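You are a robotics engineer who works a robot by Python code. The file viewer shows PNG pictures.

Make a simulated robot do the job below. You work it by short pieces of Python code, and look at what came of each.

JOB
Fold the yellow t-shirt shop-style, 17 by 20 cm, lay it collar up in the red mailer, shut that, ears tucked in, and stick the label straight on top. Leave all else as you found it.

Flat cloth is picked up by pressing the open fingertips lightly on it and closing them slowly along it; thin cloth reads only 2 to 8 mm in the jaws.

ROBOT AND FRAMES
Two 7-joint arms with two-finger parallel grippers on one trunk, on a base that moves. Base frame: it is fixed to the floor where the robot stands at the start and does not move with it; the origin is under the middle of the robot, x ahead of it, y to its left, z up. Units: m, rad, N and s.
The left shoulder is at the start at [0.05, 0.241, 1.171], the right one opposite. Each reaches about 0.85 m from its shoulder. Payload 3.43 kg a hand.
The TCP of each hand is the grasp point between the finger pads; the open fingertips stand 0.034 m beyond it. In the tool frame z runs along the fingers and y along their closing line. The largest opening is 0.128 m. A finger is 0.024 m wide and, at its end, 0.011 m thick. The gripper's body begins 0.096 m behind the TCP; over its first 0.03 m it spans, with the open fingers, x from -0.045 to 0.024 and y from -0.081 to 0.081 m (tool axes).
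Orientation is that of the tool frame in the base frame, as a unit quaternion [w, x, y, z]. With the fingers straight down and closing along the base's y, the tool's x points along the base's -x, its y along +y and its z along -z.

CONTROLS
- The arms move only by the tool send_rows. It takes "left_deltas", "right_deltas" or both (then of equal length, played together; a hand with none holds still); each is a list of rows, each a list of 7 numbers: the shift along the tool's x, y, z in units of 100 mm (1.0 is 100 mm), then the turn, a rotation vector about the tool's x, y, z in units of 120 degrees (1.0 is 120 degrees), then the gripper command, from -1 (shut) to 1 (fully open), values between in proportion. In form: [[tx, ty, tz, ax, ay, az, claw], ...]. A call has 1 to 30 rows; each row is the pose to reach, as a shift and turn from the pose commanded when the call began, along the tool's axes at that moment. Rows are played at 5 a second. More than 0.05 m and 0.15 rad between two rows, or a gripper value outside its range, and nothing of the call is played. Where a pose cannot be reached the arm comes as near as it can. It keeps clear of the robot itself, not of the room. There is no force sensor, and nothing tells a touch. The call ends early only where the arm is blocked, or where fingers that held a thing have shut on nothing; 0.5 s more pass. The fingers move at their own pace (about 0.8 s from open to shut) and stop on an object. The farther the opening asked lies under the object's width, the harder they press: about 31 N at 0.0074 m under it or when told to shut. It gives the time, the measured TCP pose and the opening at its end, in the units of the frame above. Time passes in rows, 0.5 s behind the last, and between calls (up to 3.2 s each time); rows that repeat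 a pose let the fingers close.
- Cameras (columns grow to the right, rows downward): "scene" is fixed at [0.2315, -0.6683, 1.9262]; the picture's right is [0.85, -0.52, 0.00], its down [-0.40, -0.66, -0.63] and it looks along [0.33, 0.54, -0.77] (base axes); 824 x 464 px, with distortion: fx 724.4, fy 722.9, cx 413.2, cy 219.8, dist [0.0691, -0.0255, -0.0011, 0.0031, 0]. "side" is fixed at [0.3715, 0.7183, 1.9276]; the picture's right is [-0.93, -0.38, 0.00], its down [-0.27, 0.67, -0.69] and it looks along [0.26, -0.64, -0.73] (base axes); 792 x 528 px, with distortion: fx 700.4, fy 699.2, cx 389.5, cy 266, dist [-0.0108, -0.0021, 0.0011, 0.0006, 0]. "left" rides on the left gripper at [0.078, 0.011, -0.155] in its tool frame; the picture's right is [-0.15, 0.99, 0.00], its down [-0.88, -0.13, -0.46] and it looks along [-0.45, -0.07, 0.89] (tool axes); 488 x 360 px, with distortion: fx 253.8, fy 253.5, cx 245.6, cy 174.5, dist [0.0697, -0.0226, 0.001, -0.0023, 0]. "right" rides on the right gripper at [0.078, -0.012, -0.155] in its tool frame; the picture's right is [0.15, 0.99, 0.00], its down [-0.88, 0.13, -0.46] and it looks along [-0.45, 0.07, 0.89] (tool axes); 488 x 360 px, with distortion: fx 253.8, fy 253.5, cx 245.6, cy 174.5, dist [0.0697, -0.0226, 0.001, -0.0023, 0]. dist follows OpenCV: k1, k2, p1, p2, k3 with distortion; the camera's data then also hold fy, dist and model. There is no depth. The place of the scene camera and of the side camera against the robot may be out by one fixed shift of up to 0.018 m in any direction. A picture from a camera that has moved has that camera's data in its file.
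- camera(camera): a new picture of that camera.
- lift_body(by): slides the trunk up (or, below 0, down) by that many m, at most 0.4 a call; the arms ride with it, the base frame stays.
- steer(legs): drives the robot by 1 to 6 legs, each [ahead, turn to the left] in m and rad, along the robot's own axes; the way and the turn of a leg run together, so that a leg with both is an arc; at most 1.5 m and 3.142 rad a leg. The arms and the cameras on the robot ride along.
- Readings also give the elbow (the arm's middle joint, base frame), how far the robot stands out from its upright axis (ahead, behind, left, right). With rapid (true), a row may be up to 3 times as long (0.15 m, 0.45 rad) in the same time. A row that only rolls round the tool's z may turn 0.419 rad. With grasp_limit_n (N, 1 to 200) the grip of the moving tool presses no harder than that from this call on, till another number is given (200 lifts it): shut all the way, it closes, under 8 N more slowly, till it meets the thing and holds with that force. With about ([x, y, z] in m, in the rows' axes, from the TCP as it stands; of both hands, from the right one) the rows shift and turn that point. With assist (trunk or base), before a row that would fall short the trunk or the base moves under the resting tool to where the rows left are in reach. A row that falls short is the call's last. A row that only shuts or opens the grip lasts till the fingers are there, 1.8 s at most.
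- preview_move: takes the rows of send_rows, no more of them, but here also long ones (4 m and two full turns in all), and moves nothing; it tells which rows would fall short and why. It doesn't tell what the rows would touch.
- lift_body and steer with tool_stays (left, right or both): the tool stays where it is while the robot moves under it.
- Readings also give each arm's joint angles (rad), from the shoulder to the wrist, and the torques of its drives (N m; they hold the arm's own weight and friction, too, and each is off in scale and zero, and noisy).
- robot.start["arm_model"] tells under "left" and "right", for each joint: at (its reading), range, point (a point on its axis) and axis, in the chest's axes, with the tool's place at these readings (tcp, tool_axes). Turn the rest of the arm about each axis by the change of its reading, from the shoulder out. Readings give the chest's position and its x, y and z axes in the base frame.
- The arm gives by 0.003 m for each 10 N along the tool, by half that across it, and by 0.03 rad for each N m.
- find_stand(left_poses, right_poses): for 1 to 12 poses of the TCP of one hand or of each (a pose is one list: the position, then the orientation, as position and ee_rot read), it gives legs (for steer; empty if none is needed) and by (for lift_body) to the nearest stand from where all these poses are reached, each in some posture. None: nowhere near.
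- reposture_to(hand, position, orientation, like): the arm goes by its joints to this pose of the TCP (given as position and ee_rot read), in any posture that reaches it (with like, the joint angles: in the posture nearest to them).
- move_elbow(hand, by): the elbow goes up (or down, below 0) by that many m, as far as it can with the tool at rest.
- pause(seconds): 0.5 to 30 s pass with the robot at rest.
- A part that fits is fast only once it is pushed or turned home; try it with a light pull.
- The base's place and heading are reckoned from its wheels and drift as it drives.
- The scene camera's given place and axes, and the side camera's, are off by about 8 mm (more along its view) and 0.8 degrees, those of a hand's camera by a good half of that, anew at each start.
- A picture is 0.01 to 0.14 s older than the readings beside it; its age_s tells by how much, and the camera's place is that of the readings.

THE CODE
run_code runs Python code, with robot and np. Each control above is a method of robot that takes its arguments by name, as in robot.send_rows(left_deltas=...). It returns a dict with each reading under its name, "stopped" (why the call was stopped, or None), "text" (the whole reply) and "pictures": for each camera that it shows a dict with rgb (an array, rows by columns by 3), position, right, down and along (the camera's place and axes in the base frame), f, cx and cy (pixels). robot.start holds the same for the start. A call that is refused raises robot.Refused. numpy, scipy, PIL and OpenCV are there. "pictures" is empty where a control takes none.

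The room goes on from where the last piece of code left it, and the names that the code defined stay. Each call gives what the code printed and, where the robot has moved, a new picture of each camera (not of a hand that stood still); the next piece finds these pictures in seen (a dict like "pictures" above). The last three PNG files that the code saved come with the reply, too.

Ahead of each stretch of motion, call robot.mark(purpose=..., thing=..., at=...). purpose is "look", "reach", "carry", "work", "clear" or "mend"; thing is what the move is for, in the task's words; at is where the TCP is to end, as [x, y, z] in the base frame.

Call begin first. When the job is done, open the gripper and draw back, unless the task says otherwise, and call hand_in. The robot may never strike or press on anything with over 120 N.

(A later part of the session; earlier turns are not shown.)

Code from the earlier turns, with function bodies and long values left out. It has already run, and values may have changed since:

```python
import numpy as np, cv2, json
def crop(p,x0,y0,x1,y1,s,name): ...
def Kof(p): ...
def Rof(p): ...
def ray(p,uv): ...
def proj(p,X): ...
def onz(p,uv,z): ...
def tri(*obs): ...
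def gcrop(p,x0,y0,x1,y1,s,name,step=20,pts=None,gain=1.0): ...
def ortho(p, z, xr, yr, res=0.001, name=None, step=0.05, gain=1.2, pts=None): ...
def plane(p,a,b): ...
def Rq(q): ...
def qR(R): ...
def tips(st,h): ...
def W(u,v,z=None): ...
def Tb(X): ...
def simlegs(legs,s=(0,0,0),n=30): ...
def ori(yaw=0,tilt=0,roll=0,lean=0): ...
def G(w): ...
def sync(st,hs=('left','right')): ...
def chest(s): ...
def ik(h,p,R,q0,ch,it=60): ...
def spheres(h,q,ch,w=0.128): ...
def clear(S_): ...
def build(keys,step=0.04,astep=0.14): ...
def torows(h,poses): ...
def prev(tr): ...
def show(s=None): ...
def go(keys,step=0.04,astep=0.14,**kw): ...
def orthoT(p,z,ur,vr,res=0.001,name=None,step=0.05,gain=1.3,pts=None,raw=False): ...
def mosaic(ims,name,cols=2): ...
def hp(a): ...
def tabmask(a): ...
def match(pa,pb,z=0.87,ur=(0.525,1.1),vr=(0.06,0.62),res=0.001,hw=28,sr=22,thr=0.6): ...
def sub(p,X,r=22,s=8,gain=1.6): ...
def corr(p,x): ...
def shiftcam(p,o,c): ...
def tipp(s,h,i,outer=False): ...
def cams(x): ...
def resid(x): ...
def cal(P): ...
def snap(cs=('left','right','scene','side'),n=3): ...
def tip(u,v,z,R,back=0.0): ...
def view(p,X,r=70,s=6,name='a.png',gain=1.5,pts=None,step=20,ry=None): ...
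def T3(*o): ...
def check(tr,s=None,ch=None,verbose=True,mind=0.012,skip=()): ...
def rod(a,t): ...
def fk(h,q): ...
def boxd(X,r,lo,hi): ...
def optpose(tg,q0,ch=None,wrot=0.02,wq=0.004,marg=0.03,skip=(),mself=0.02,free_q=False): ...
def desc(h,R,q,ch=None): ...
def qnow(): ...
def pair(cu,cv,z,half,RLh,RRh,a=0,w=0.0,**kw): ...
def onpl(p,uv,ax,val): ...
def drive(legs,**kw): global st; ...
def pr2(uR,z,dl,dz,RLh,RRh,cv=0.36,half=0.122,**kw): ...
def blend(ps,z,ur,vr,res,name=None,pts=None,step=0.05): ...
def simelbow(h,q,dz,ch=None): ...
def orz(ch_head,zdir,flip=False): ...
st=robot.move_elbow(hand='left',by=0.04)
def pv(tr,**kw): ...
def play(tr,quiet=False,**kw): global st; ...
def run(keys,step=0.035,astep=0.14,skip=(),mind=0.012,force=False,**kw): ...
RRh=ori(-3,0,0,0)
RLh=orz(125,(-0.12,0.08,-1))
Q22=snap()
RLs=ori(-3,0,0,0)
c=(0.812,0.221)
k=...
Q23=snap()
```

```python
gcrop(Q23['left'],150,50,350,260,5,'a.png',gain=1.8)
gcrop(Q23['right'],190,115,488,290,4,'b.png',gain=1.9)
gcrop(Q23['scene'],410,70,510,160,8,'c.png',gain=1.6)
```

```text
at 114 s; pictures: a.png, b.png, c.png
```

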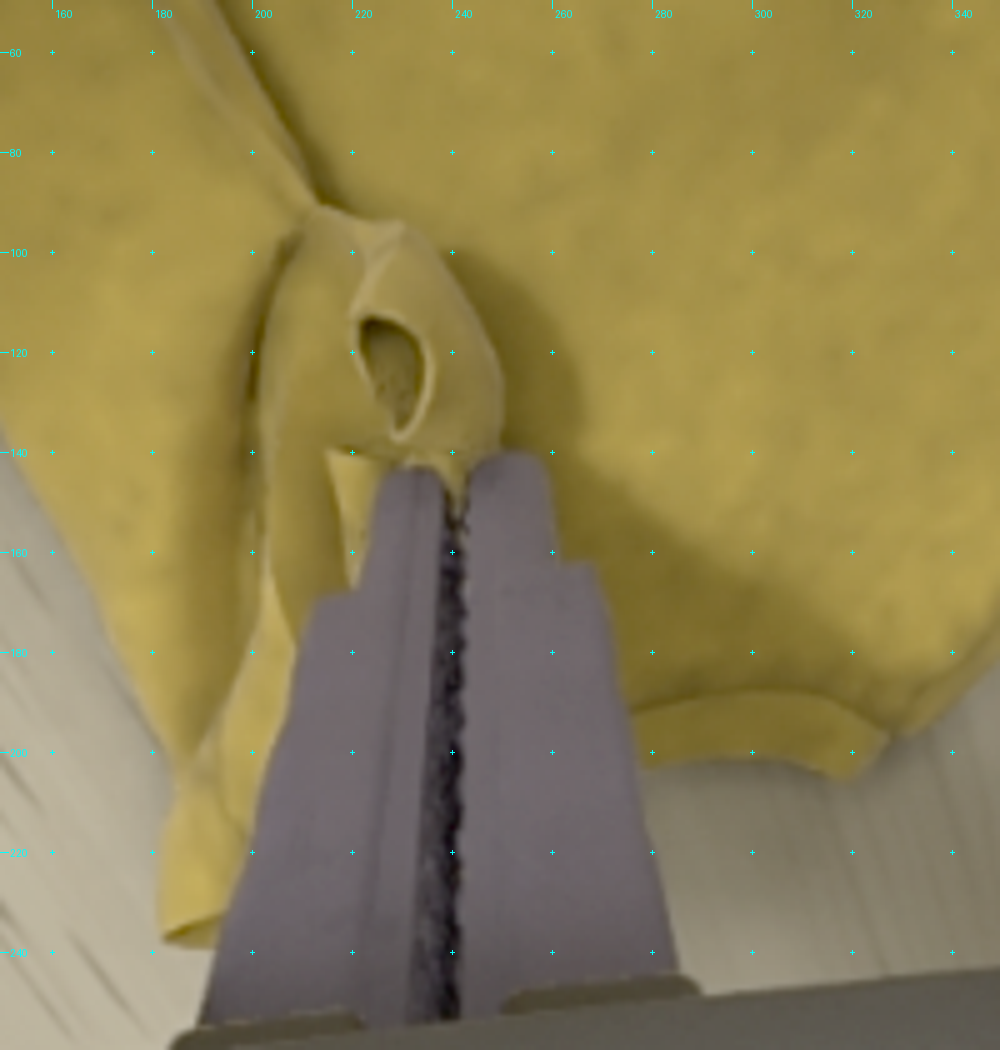

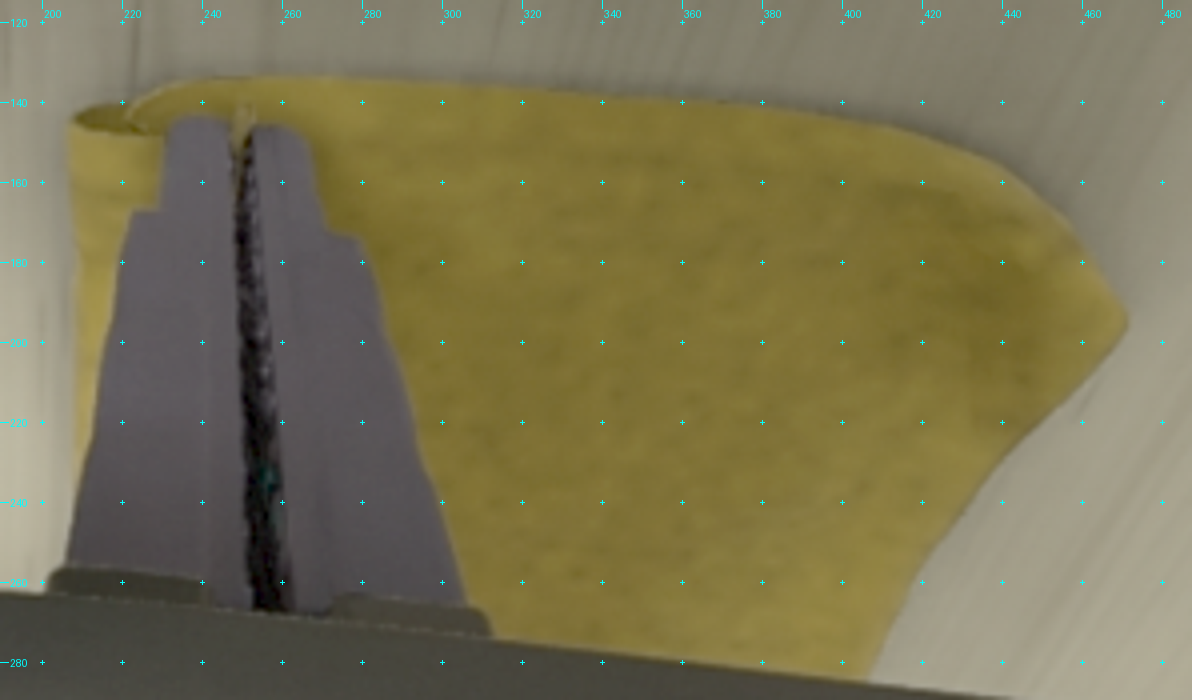

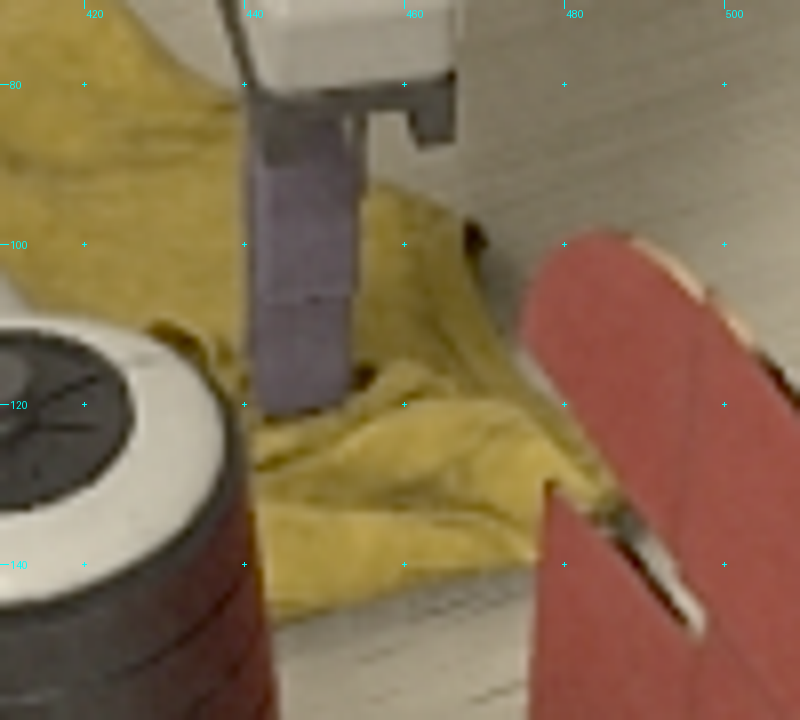

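```python
Rl=ori(-15,0,0,0); RLs2=ori(15,0,0,0); RRv=ori(-3,0,0,12)
k=[{'left':(tip(0.843,0.398,0.878,Rl),Rl,0),'right':(tip(0.57,0.35,0.872,RRh),RRh,0),'n':2},
   {'left':(tip(0.843,0.404,0.877,Rl),Rl,0.024),'right':(tip(0.57,0.356,0.871,RRh),RRh,0.022),'n':4},
   {'left':(tip(0.843,0.43,0.879,Rl),ori(-10,0,0,0),0.026),'right':(tip(0.57,0.376,0.872,RRh),RRh,0.024),'n':3},
   {'left':(tip(0.843,0.45,0.925,Rl),ori(0,0,0,0),0.03),'right':(tip(0.575,0.39,0.915,RRh),ori(-3,0,0,5),0.03),'n':2},
   {'left':(tip(0.84,0.575,0.93,RLs2),RLs2,0.04),'right':(tip(0.585,0.43,0.94,RRv),RRv,0.04)}]
robot.mark(purpose='reach',thing='left sleeve of the yellow t-shirt',at=tip(0.83,0.59,0.861,RLs2).tolist())
run(k)
Q24=snap()
blend([Q24[c] for c in ('left','right','side','scene')],0.868,(0.51,0.97),(0.17,0.67),0.0008,'b.png')
```

```text
left n 15 ikerr 0.0001 {} q [ 1.81  0.69 -1.92  1.16 -1.32  1.47 -2.46] elbowT [0.559 0.678 1.225]
right n 15 ikerr 0.0001 {} q [ 1.66 -0.14 -1.55  1.62 -1.53  1.38 -1.31] elbowT [0.623 0.076 1.2  ]
arm-arm (0.099, 8) OK
left T [0.8401 0.5753 0.9637] err [ 0.0001  0.0003 -0.0003] rot 0.006 w 0.0402 elbowT [0.558 0.678 1.229] q [ 1.83  0.68 -1.96  1.16 -1.3   1.45 -2.46]
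right T [0.5848 0.4225 0.9743] err [ 0.0001 -0.0004  0.001 ] rot 0.007 w 0.0404 elbowT [0.624 0.075 1.2  ] q [ 1.66 -0.13 -1.54  1.63 -1.53  1.38 -1.32]
t 117.8 chestT [0.268 0.251 1.171] stopped None
at 118 s; pictures: scene, right, left, side, b.png
```

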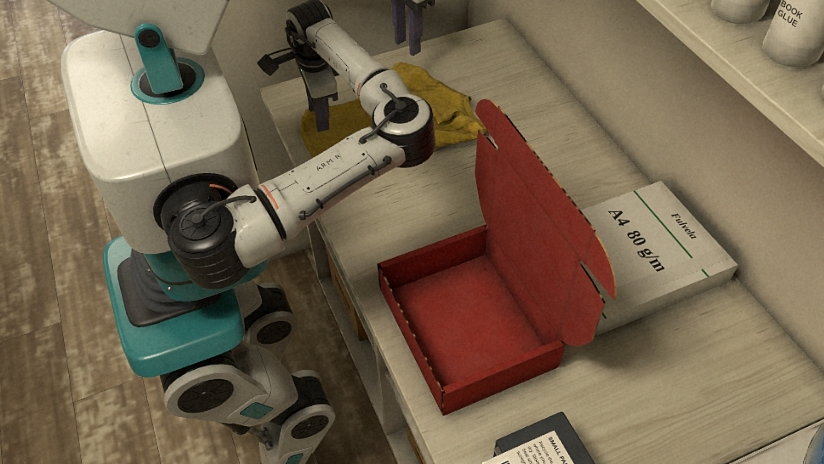

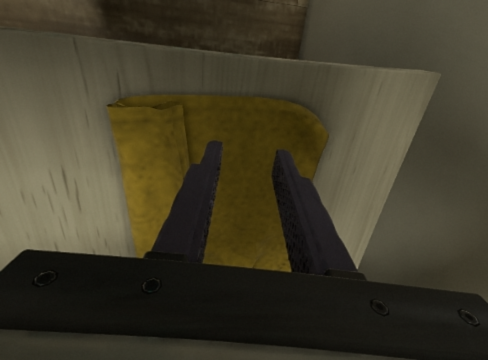

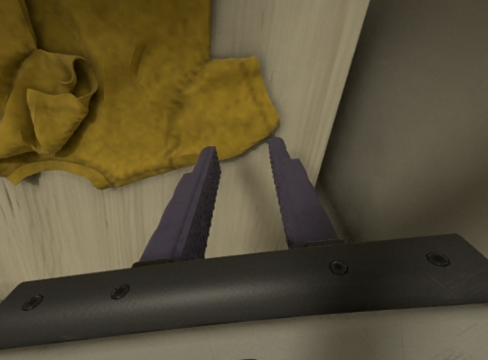

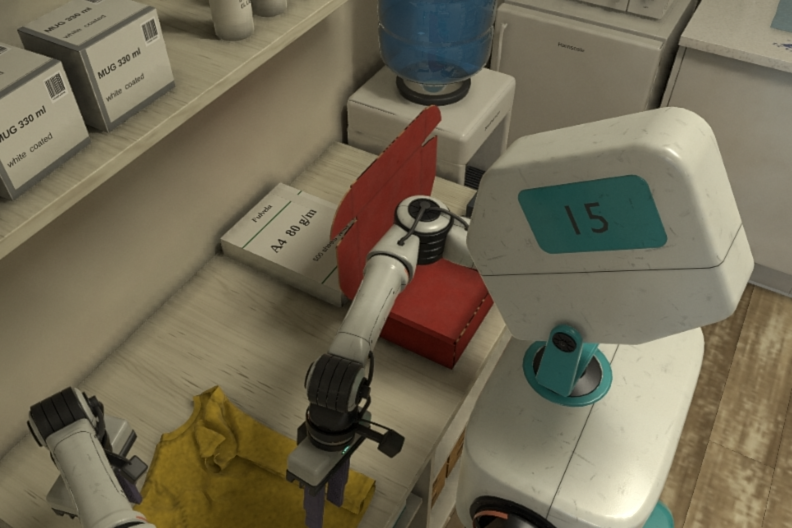

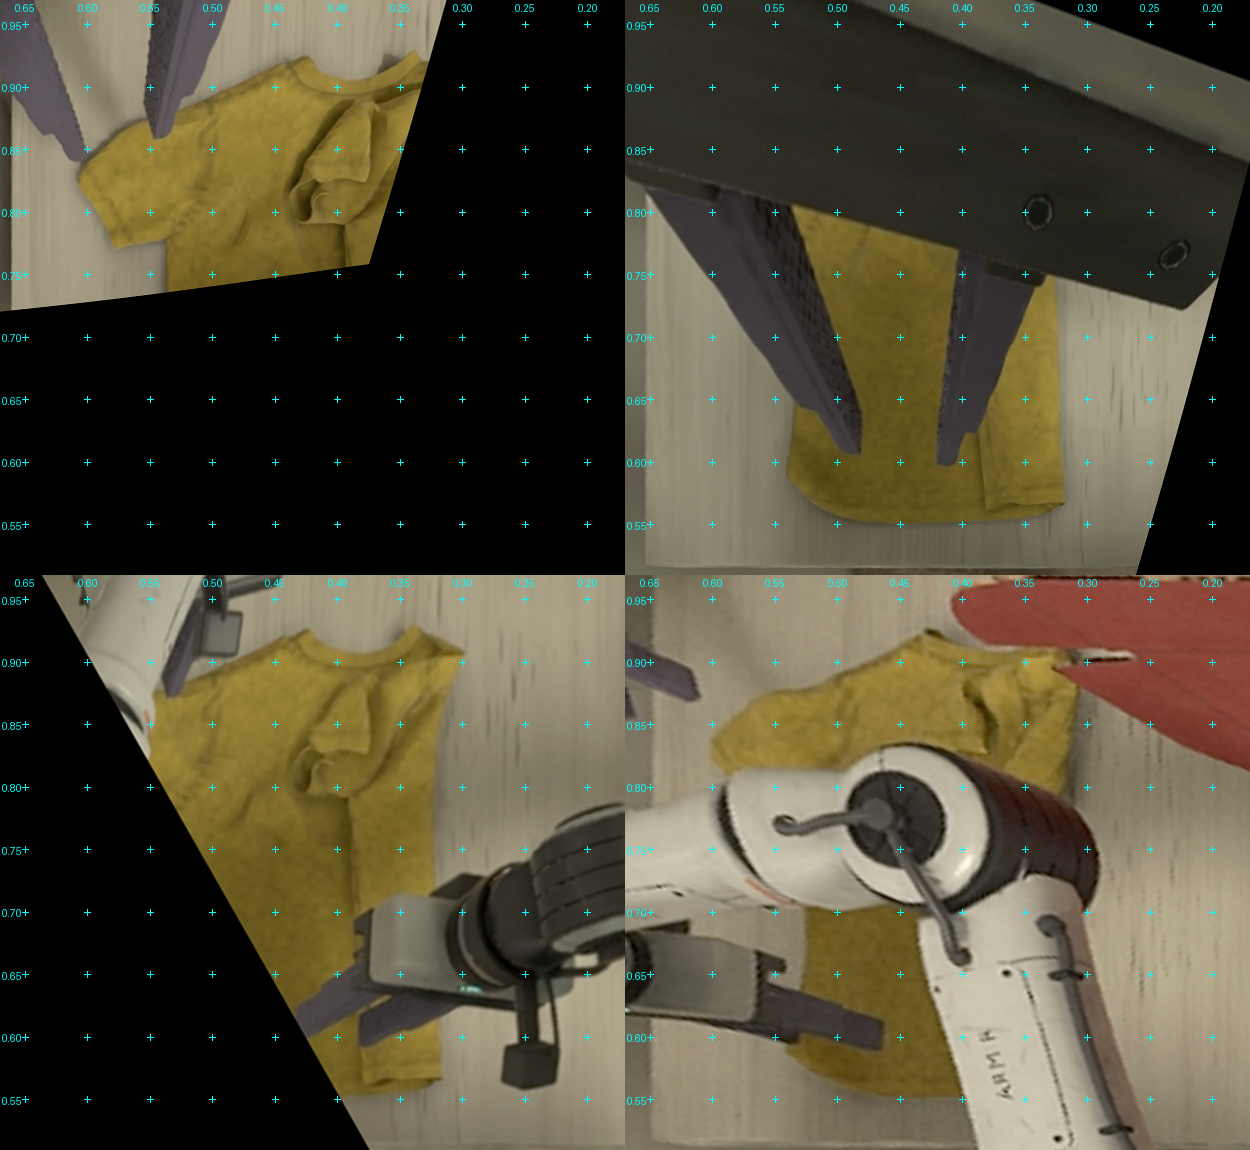

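```python
gcrop(Q24['left'],0,20,150,200,6,'a.png',gain=1.7)
gcrop(Q24['side'],160,375,280,490,8,'b.png',gain=1.6)
gcrop(Q24['right'],90,70,350,200,4,'c.png',gain=2.0)
L_,D_=Q24['left'],Q24['side']
print(T3((L_,(27,90)),(D_,(226,437))),T3((L_,(74,58)),(D_,(216,456))))
```

```text
(array([0.8286, 0.3737, 0.8644]), [0.001, 0.001]) (array([0.7958, 0.4303, 0.8988]), [0.0107, 0.0107])
at 118 s; pictures: a.png, b.png, c.png
```

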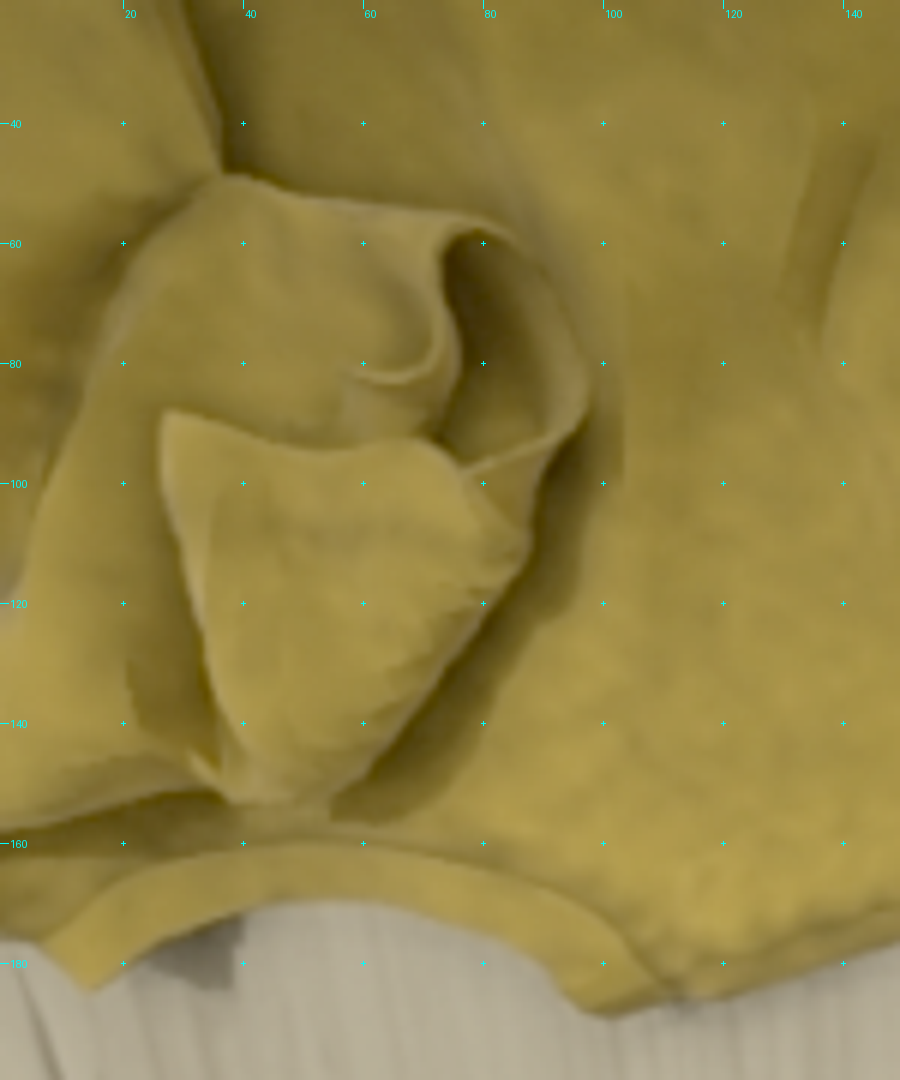

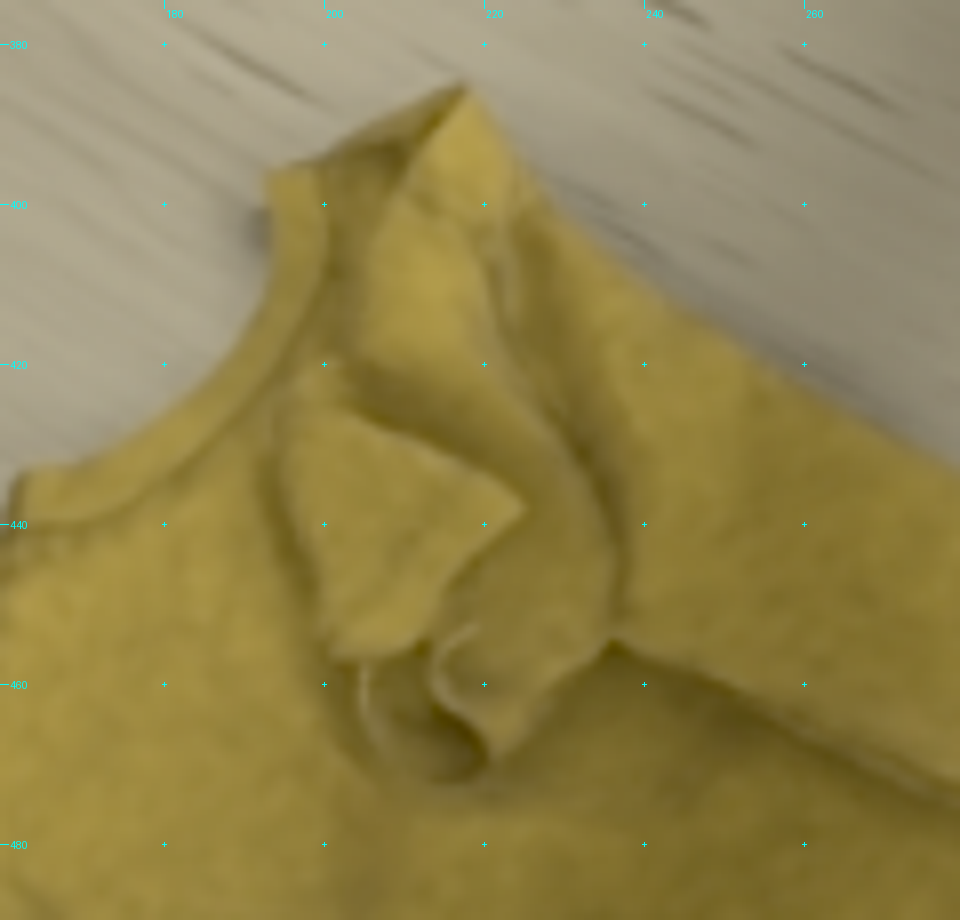

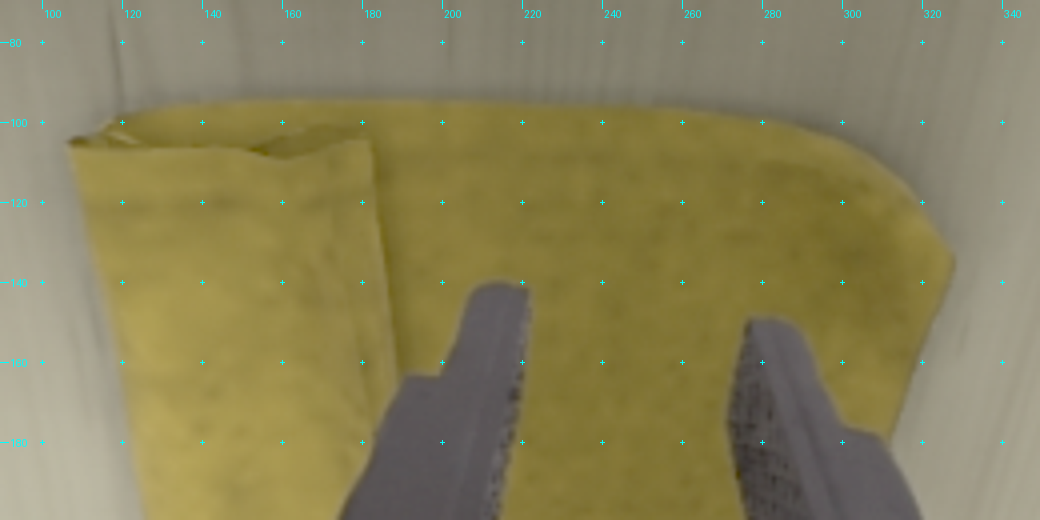

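```python
RLs2=ori(28,0,0,0); c=(0.8187,0.588)
k=[{'left':(tip(*c,0.882,RLs2),RLs2,0.03)},{'left':(tip(*c,0.8618,RLs2),RLs2,0.03),'n':2},{'left':(tip(*c,0.8614,RLs2),RLs2,0.03),'n':1},
   {'left':(tip(c[0],c[1]-0.002,0.8616,RLs2),RLs2,0.0),'n':6}]
if run(k) and st['left_grip_width']>0.001:
    Qa=snap(('left',),1); view(Qa['left'],W(*c,0.86),90,4,'a.png',gain=1.7)
    robot.mark(purpose='work',thing='yellow t-shirt: fold the left side in',at=tip(0.808,0.39,0.89,RLs2).tolist())
    k=[{'left':(tip(0.821,0.583,0.872,RLs2),RLs2,0),'n':1}]
    for t in np.linspace(0,1,12)[1:]:
        s=(1-np.cos(np.pi*t))/2; h=np.sin(np.pi*t)
        Rl=ori(28-45*s,0,0,0)
        k.append({'left':(tip(0.821-0.011*s,0.583+(0.392-0.583)*s,0.872+0.018*s+0.068*h,Rl),Rl,0),'n':1})
    run(k)
Q25=snap()
blend([Q25[c] for c in ('left','right','side','scene')],0.868,(0.51,0.97),(0.17,0.67),0.0008,'b.png')
```

```text
left n 11 ikerr 0.0001 {} q [ 1.75  0.76 -2.01  1.28 -1.35  1.31 -2.2 ] elbowT [0.548 0.695 1.205]
arm-arm (0.11, 0) OK
left T [0.8204 0.5856 0.8977] err [ 0.0017 -0.0004  0.0021] rot 0.007 w 0.0028 elbowT [0.549 0.695 1.203] q [ 1.74  0.76 -1.99  1.27 -1.35  1.32 -2.2 ]
right T [0.5845 0.4221 0.9745] err [-0.0001 -0.0008  0.0012] rot 0.007 w 0.0404 elbowT [0.624 0.075 1.2  ] q [ 1.66 -0.13 -1.54  1.63 -1.53  1.38 -1.32]
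t 122.1 chestT [0.268 0.251 1.171] stopped None
left n 12 ikerr 0.0001 {} q [ 1.75  0.41 -1.89  1.33 -1.35  1.37 -2.58] elbowT [0.602 0.602 1.216]
arm-arm (0.058, 11) OK
left T [0.8101 0.3913 0.9246] err [ 0.0001 -0.0007  0.0006] rot 0.007 w 0.0028 elbowT [0.602 0.603 1.218] q [ 1.76  0.41 -1.9   1.34 -1.34  1.36 -2.57]
right T [0.5848 0.4223 0.9743] err [ 0.0001 -0.0006  0.001 ] rot 0.007 w 0.0404 elbowT [0.624 0.075 1.2  ] q [ 1.66 -0.13 -1.54  1.63 -1.53  1.38 -1.32]
t 125.5 chestT [0.268 0.251 1.171] stopped None
at 126 s; pictures: scene, left, side, a.png, b.png
```

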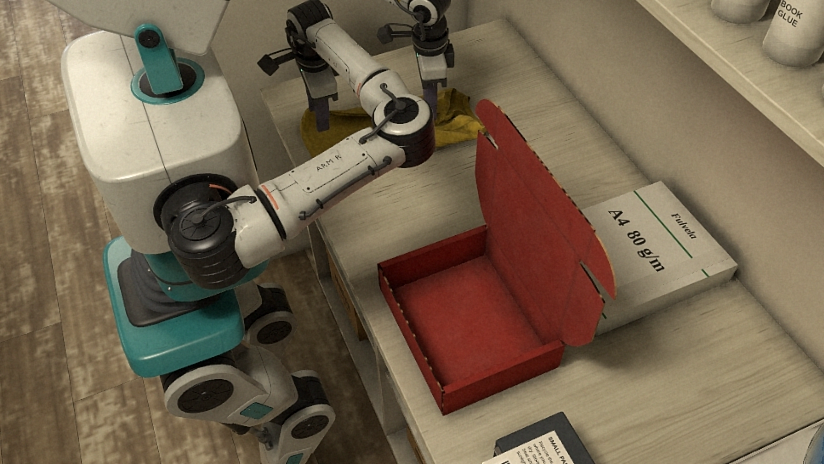

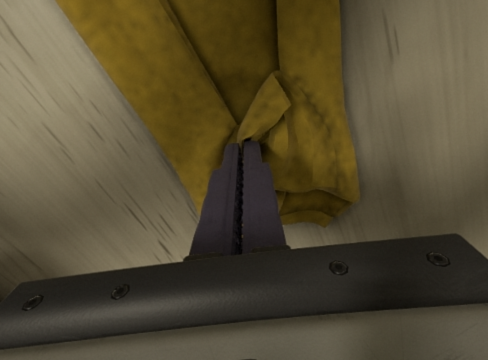

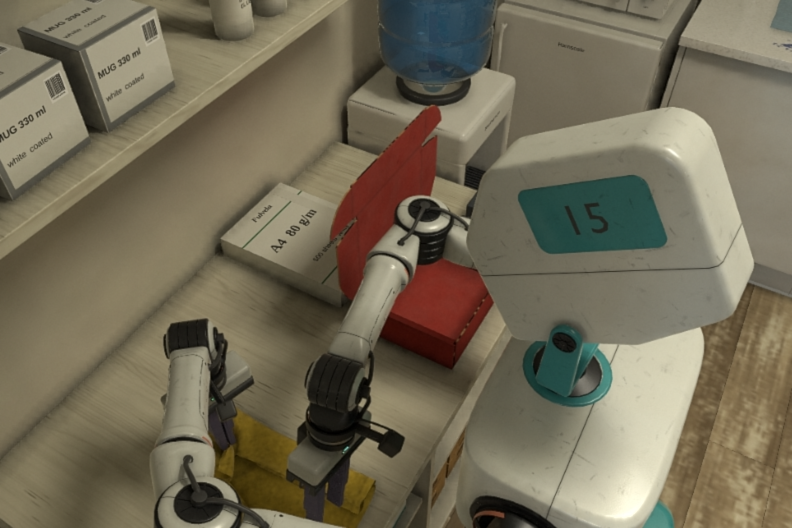

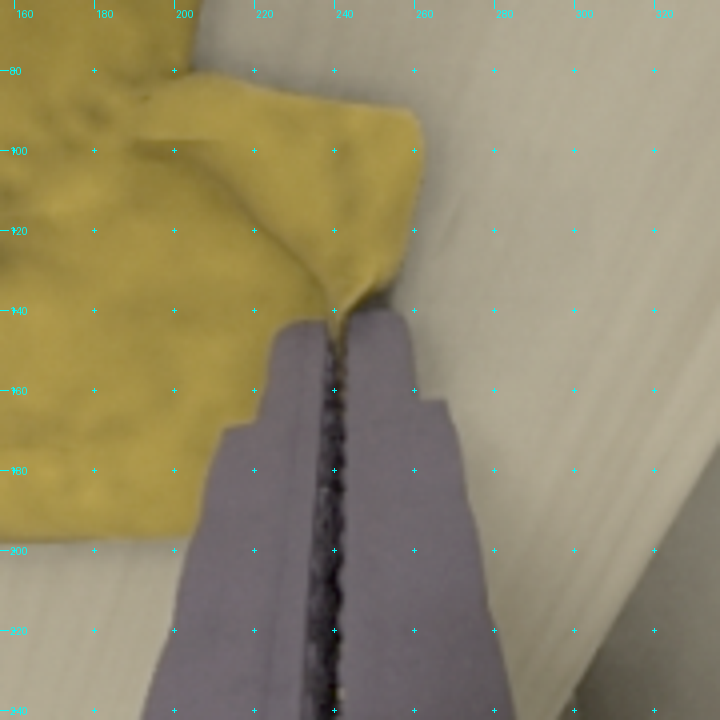

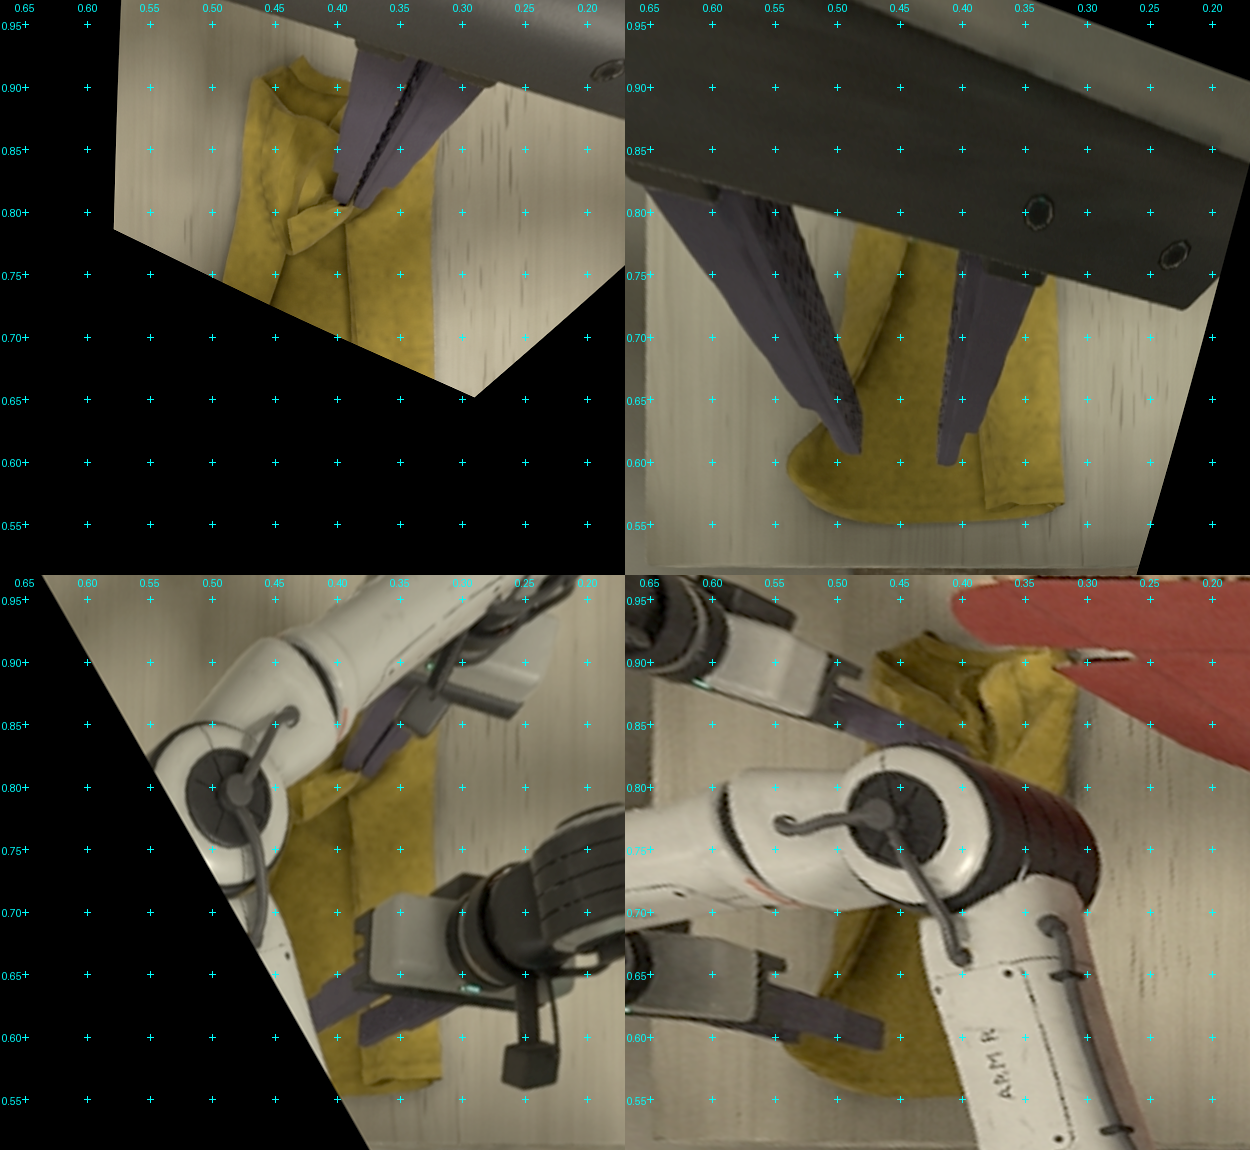

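```python
Rl=ori(-17,0,0,0); RLe2=ori(8,0,0,0); RRw=ori(-30,0,0,0)
k=[{'left':(tip(0.809,0.388,0.884,Rl),Rl,0.0),'n':1},
   {'left':(tip(0.808,0.383,0.883,Rl),Rl,0.022),'right':(tip(0.61,0.35,0.95,RRw),ori(-15,0,0,5),0.04),'n':4},
   {'left':(tip(0.803,0.365,0.885,Rl),Rl,0.026),'right':(tip(0.64,0.29,0.955,RRw),ori(-25,0,0,0),0.04),'n':2},
   {'left':(tip(0.80,0.37,0.935,Rl),ori(-10,0,0,0),0.03),'right':(tip(0.655,0.265,0.955,RRw),RRw,0.04),'n':2},
   {'left':(tip(0.60,0.515,0.915,RLe2),RLe2,0.034)}]
robot.mark(purpose='reach',thing='left hem corner of the yellow t-shirt',at=tip(0.592,0.53,0.862,RLe2).tolist())
run(k,mind=0.003)
Q26=snap()
blend([Q26[c] for c in ('left','right','side','scene')],0.868,(0.51,0.97),(0.17,0.67),0.0008,'b.png')
view(Q26['left'],W(0.61,0.5,0.87),100,5,'a.png',gain=1.7,ry=80)
```

```text
left n 17 ikerr 0.0001 {'wall': (0.011, 16)} q [ 2.03  1.15 -2.03  2.3  -1.45  1.42 -1.91] elbowT [0.445 0.769 1.227]
right n 17 ikerr 0.0000 {} q [ 1.74  0.22 -1.58  1.74 -1.41  1.57 -1.09] elbowT [ 0.624 -0.034  1.221]
arm-arm (0.007, 11) OK
left T [0.6004 0.5138 0.9494] err [ 0.0004 -0.0012  0.0004] rot 0.003 w 0.0326 elbowT [0.446 0.769 1.226] q [ 2.03  1.14 -2.02  2.3  -1.45  1.42 -1.91]
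right T [0.6552 0.2644 0.9893] err [ 0.0002 -0.0006  0.0003] rot 0.001 w 0.0404 elbowT [ 0.623 -0.035  1.224] q [ 1.75  0.22 -1.59  1.74 -1.4   1.56 -1.09]
t 129.5 chestT [0.268 0.251 1.17 ] stopped None
at 129 s; pictures: scene, right, left, side, b.png, a.png
```

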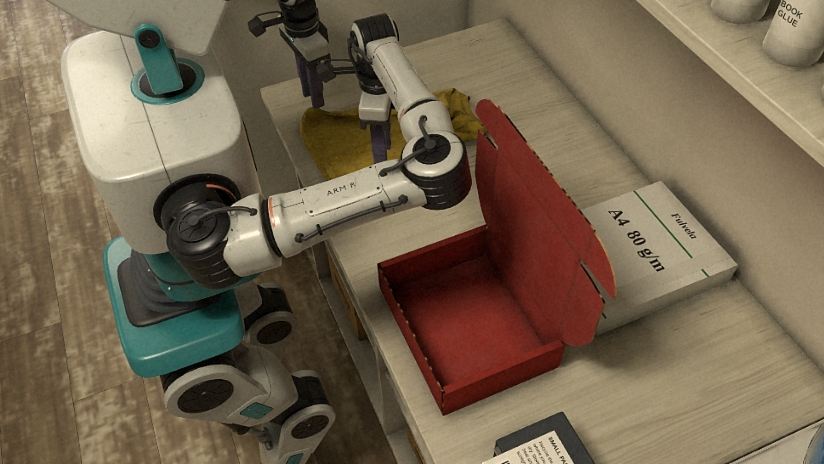

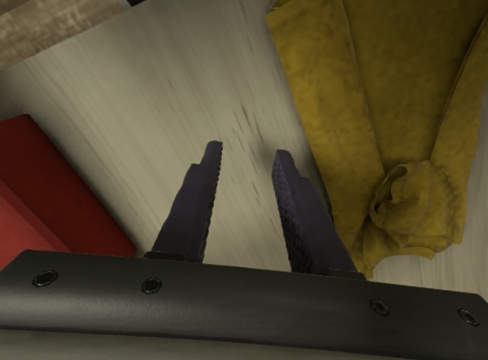

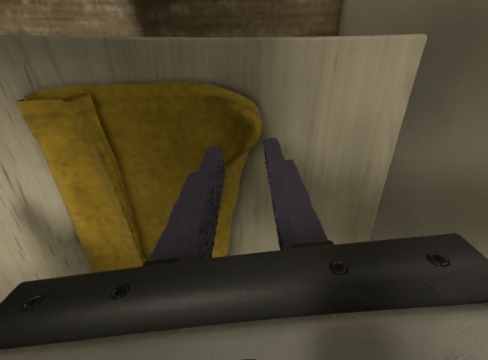

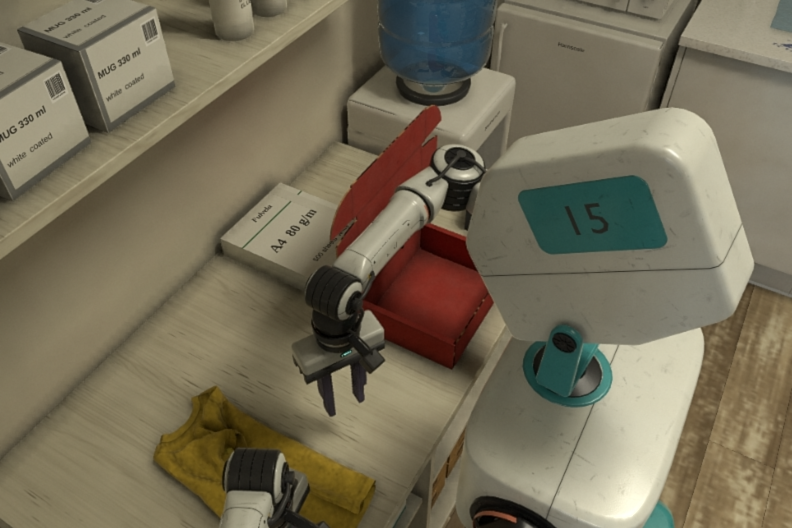

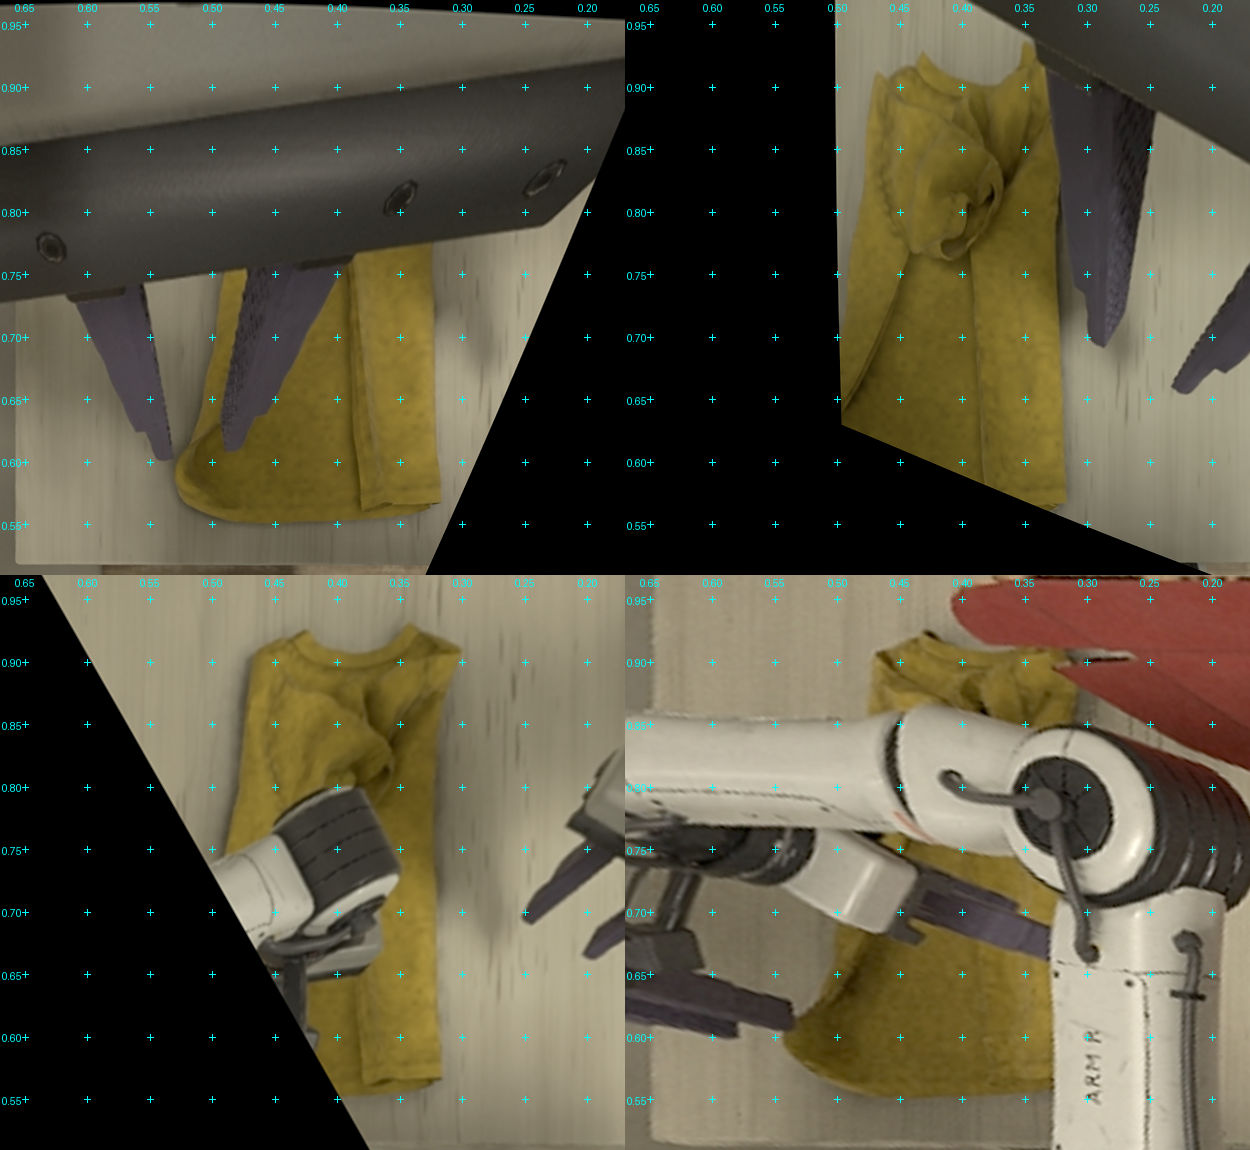

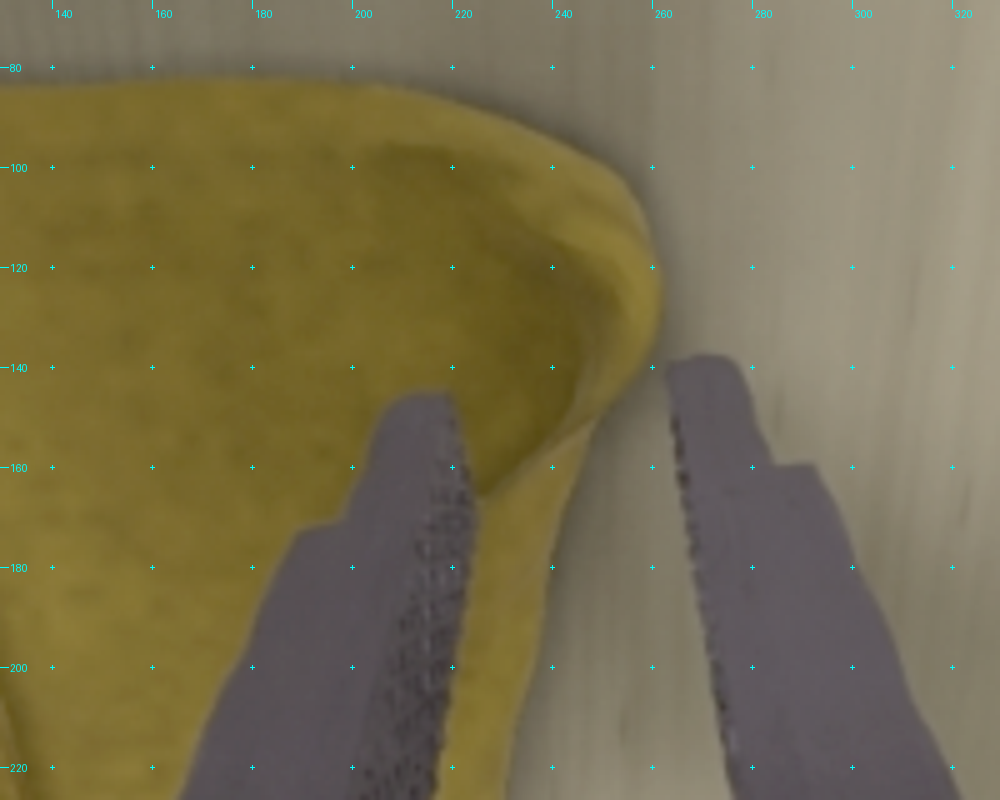

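```python
RLe2=ori(5,0,0,0); c=(0.591,0.520); RRf=orz(-25,(0.13,0.25,-1))
print(Tb(RRf.apply([1,0,0])))
k=[{'left':(tip(*c,0.892,RLe2),RLe2,0.034),'right':(tip(0.76,0.30,0.96,RRf),ori(-70,0,0,6),0.036),'n':3},
   {'left':(tip(*c,0.8655,RLe2),RLe2,0.034),'right':(tip(0.86,0.315,0.95,RRf),orz(-20,(0.15,0.18,-1)),0.034),'n':3},
   {'left':(tip(c[0],c[1]-0.002,0.866,RLe2),RLe2,0.0),'right':(tip(0.89,0.32,0.935,RRf),RRf,0.034),'n':6}]
if run(k,mind=0.003) and st['left_grip_width']>0.001:
    Qa=snap(('left',),1); view(Qa['left'],W(*c,0.86),90,4,'a.png',gain=1.7)
    robot.mark(purpose='work',thing='yellow t-shirt: fold the left hem end in',at=tip(0.592,0.468,0.875,RLe2).tolist())
    k=[]
    for t in np.linspace(0,1,8)[1:]:
        s=(1-np.cos(np.pi*t))/2; h=np.sin(np.pi*t)
        Rl=ori(5,0,0,25*t)
        k.append({'left':(tip(0.591-0.004*s,0.518+(0.468-0.518)*s,0.866+0.009*s+0.02*h,Rl),Rl,0),'n':1})
    run(k,mind=0.003)
Q27=snap()
blend([Q27[c] for c in ('left','right','side','scene')],0.868,(0.51,0.97),(0.17,0.67),0.0008,'b.png')
```

```text
[0.4068 0.8724 0.271 ]
left n 18 ikerr 0.0001 {'wall': (0.006, 5)} q [ 1.92  1.16 -2.1   2.33 -1.61  1.33 -1.93] elbowT [0.447 0.772 1.209]
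right n 18 ikerr 0.0002 {'lid': (-0.001, 17)} q [ 1.62 -0.09 -1.59  0.67 -1.43  1.34 -0.37] elbowT [0.627 0.061 1.186]
arm-arm (0.092, 2) NOT OK
NOT PLAYED
at 129 s; pictures: b.png
```

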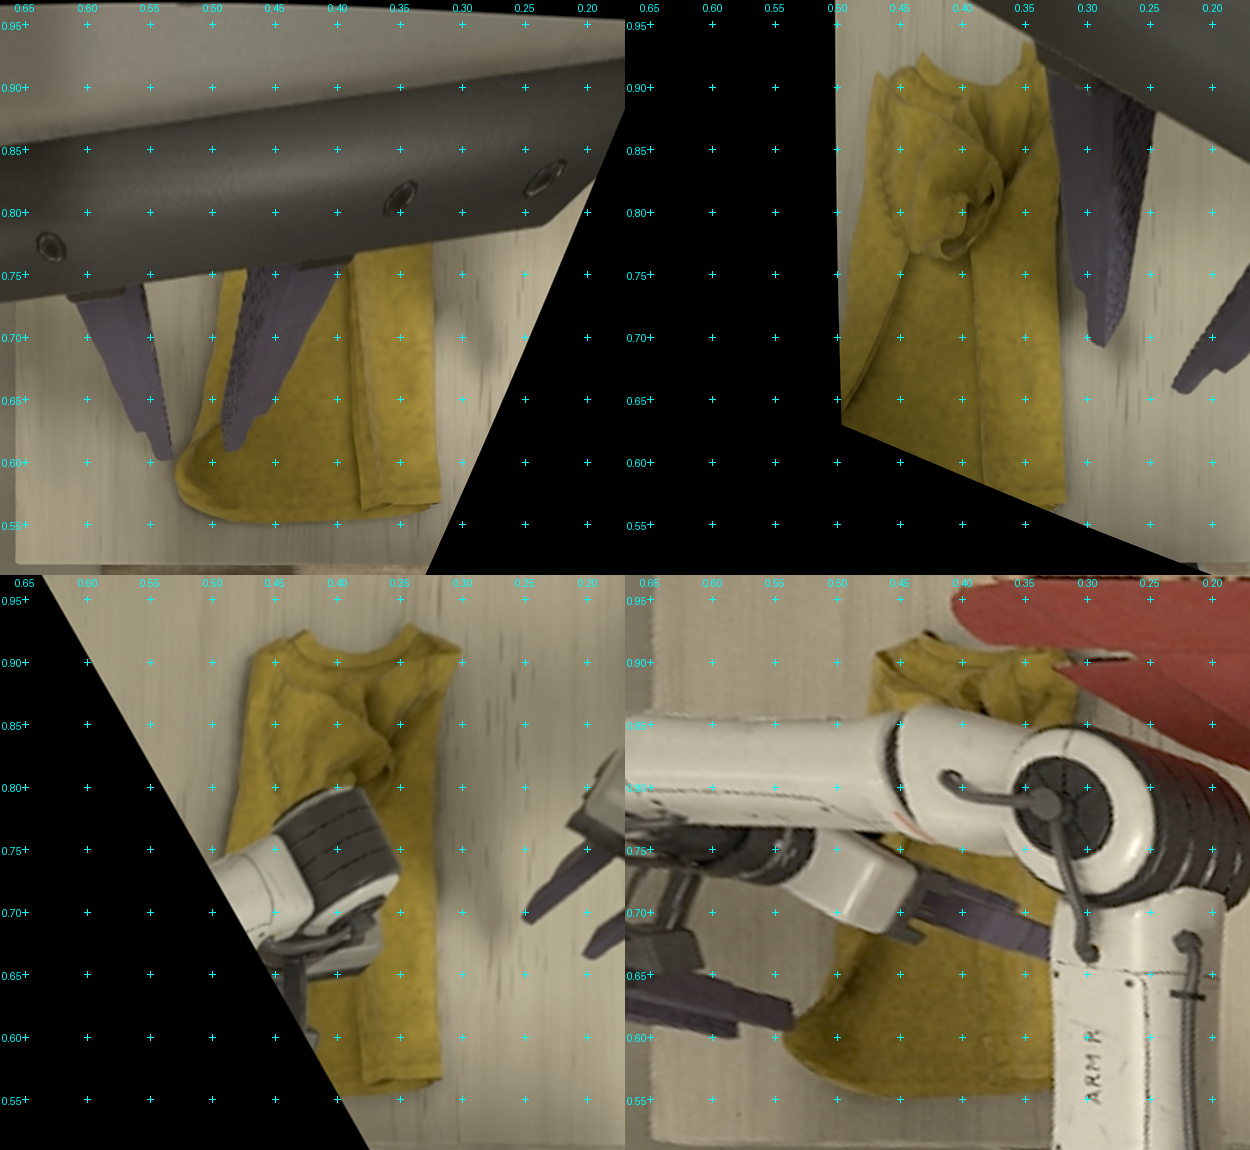

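```python
ch=chest(st); qR0=np.array([1.62,-0.2,-1.7,0.67,-1.5,1.34,-0.5])
for v in (0.325,):
  for a in (0.15,0.2,0.25,0.3,0.4):
    row=[]
    for b in (-0.15,-0.05,0.05,0.12,0.2):
        R_=orz(-10,(a,b,-1)); q,e=ik('right',tip(0.897,v,0.865,R_),R_,qR0,ch)
        row.append('b%.2f e%.3f j2 %.2f j4 %.2f lid %.3f'%(b,e,q[1],q[3],clear(spheres('right',q,ch))['lid']))
    print(a,' | '.join(row))
```

```text
0.15 b-0.15 e0.041 j2 -0.29 j4 0.51 lid 0.055 | b-0.05 e0.024 j2 -0.29 j4 0.47 lid 0.051 | b0.05 e0.009 j2 -0.29 j4 0.42 lid 0.046 | b0.12 e0.001 j2 -0.29 j4 0.37 lid 0.041 | b0.20 e0.000 j2 -0.18 j4 0.53 lid 0.015
0.2 b-0.15 e0.035 j2 -0.29 j4 0.54 lid 0.058 | b-0.05 e0.015 j2 -0.29 j4 0.51 lid 0.056 | b0.05 e0.001 j2 -0.29 j4 0.45 lid 0.049 | b0.12 e0.000 j2 -0.21 j4 0.57 lid 0.028 | b0.20 e0.000 j2 -0.12 j4 0.68 lid 0.009
0.25 b-0.15 e0.028 j2 -0.29 j4 0.56 lid 0.061 | b-0.05 e0.008 j2 -0.29 j4 0.54 lid 0.059 | b0.05 e0.000 j2 -0.23 j4 0.60 lid 0.041 | b0.12 e0.000 j2 -0.15 j4 0.71 lid 0.022 | b0.20 e0.000 j2 -0.07 j4 0.80 lid 0.007
0.3 b-0.15 e0.021 j2 -0.29 j4 0.59 lid 0.064 | b-0.05 e0.001 j2 -0.29 j4 0.56 lid 0.062 | b0.05 e0.000 j2 -0.18 j4 0.72 lid 0.035 | b0.12 e0.000 j2 -0.11 j4 0.81 lid 0.020 | b0.20 e0.000 j2 -0.04 j4 0.89 lid 0.008
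0.4 b-0.15 e0.005 j2 -0.29 j4 0.67 lid 0.072 | b-0.05 e0.000 j2 -0.23 j4 0.77 lid 0.055 | b0.05 e0.000 j2 -0.13 j4 0.90 lid 0.032 | b0.12 e0.000 j2 -0.06 j4 0.97 lid 0.021 | b0.20 e0.000 j2 0.00 j4 1.04 lid 0.010
at 129 s; pictures: none, as the robot has not moved
```

```python
RRf=orz(-42,(0.19,0.115,-1))
k=[{'left':(tip(*c,0.892,RLe2),RLe2,0.034),'right':(tip(0.75,0.315,0.96,RRf),ori(-75,0,0,3),0.036),'n':3},
   {'left':(tip(*c,0.8655,RLe2),RLe2,0.034),'right':(tip(0.84,0.335,0.95,RRf),orz(-22,(0.13,0.07,-1)),0.034),'n':3},
   {'left':(tip(c[0],c[1]-0.002,0.866,RLe2),RLe2,0.0),'right':(tip(0.89,0.33,0.935,RRf),RRf,0.034),'n':6}]
robot.mark(purpose='reach',thing='left hem corner of the yellow t-shirt',at=tip(*c,0.866,RLe2).tolist())
if run(k,mind=0.003) and st['left_grip_width']>0.001:
    Qa=snap(('left',),1); view(Qa['left'],W(*c,0.86),90,4,'a.png',gain=1.7)
    robot.mark(purpose='work',thing='yellow t-shirt: fold the left hem end in',at=tip(0.592,0.468,0.875,RLe2).tolist())
    k=[]
    for t in np.linspace(0,1,8)[1:]:
        s=(1-np.cos(np.pi*t))/2; h=np.sin(np.pi*t)
        Rl=ori(5,0,0,25*t)
        k.append({'left':(tip(0.591-0.004*s,0.518+(0.468-0.518)*s,0.866+0.009*s+0.02*h,Rl),Rl,0),'n':1})
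    run(k,mind=0.003)
    Q27=snap()
    blend([Q27[c] for c in ('left','right','side','scene')],0.868,(0.51,0.97),(0.22,0.6),0.0008,'b.png')
```

```text
left n 17 ikerr 0.0001 {'wall': (0.006, 5)} q [ 1.92  1.16 -2.1   2.33 -1.61  1.33 -1.93] elbowT [0.447 0.772 1.209]
right n 17 ikerr 0.0002 {'lid': (0.03, 14)} q [ 1.66 -0.21 -1.68  0.59 -1.47  1.36 -0.02] elbowT [0.618 0.097 1.195]
arm-arm (0.082, 2) OK
left T [0.5912 0.5177 0.9004] err [ 0.0002 -0.0003  0.0004] rot 0.003 w 0.0032 elbowT [0.447 0.772 1.207] q [ 1.91  1.16 -2.08  2.33 -1.61  1.34 -1.93]
right T [0.8832 0.3265 0.9675] err [-0.0005  0.0003 -0.0007] rot 0.006 w 0.0344 elbowT [0.618 0.097 1.193] q [ 1.66 -0.21 -1.66  0.59 -1.48  1.37 -0.03]
t 133.3 chestT [0.268 0.251 1.17 ] stopped None
left n 7 ikerr 0.0000 {'wall': (0.019, 0)} q [ 1.86  0.5  -2.06  2.18 -1.5   1.58 -1.46] elbowT [0.585 0.628 1.243]
arm-arm (0.122, 6) OK
left T [0.5879 0.4524 0.9062] err [-0.0004 -0.0013  0.0004] rot 0.003 w 0.0032 elbowT [0.585 0.626 1.246] q [ 1.88  0.49 -2.07  2.18 -1.49  1.57 -1.46]
right T [0.8842 0.3263 0.968 ] err [ 0.0005  0.0001 -0.0002] rot 0.007 w 0.0344 elbowT [0.618 0.097 1.194] q [ 1.66 -0.21 -1.67  0.58 -1.48  1.37 -0.03]
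t 135.3 chestT [0.268 0.251 1.17 ] stopped None
at 135 s; pictures: scene, right, left, side, a.png, b.png
```

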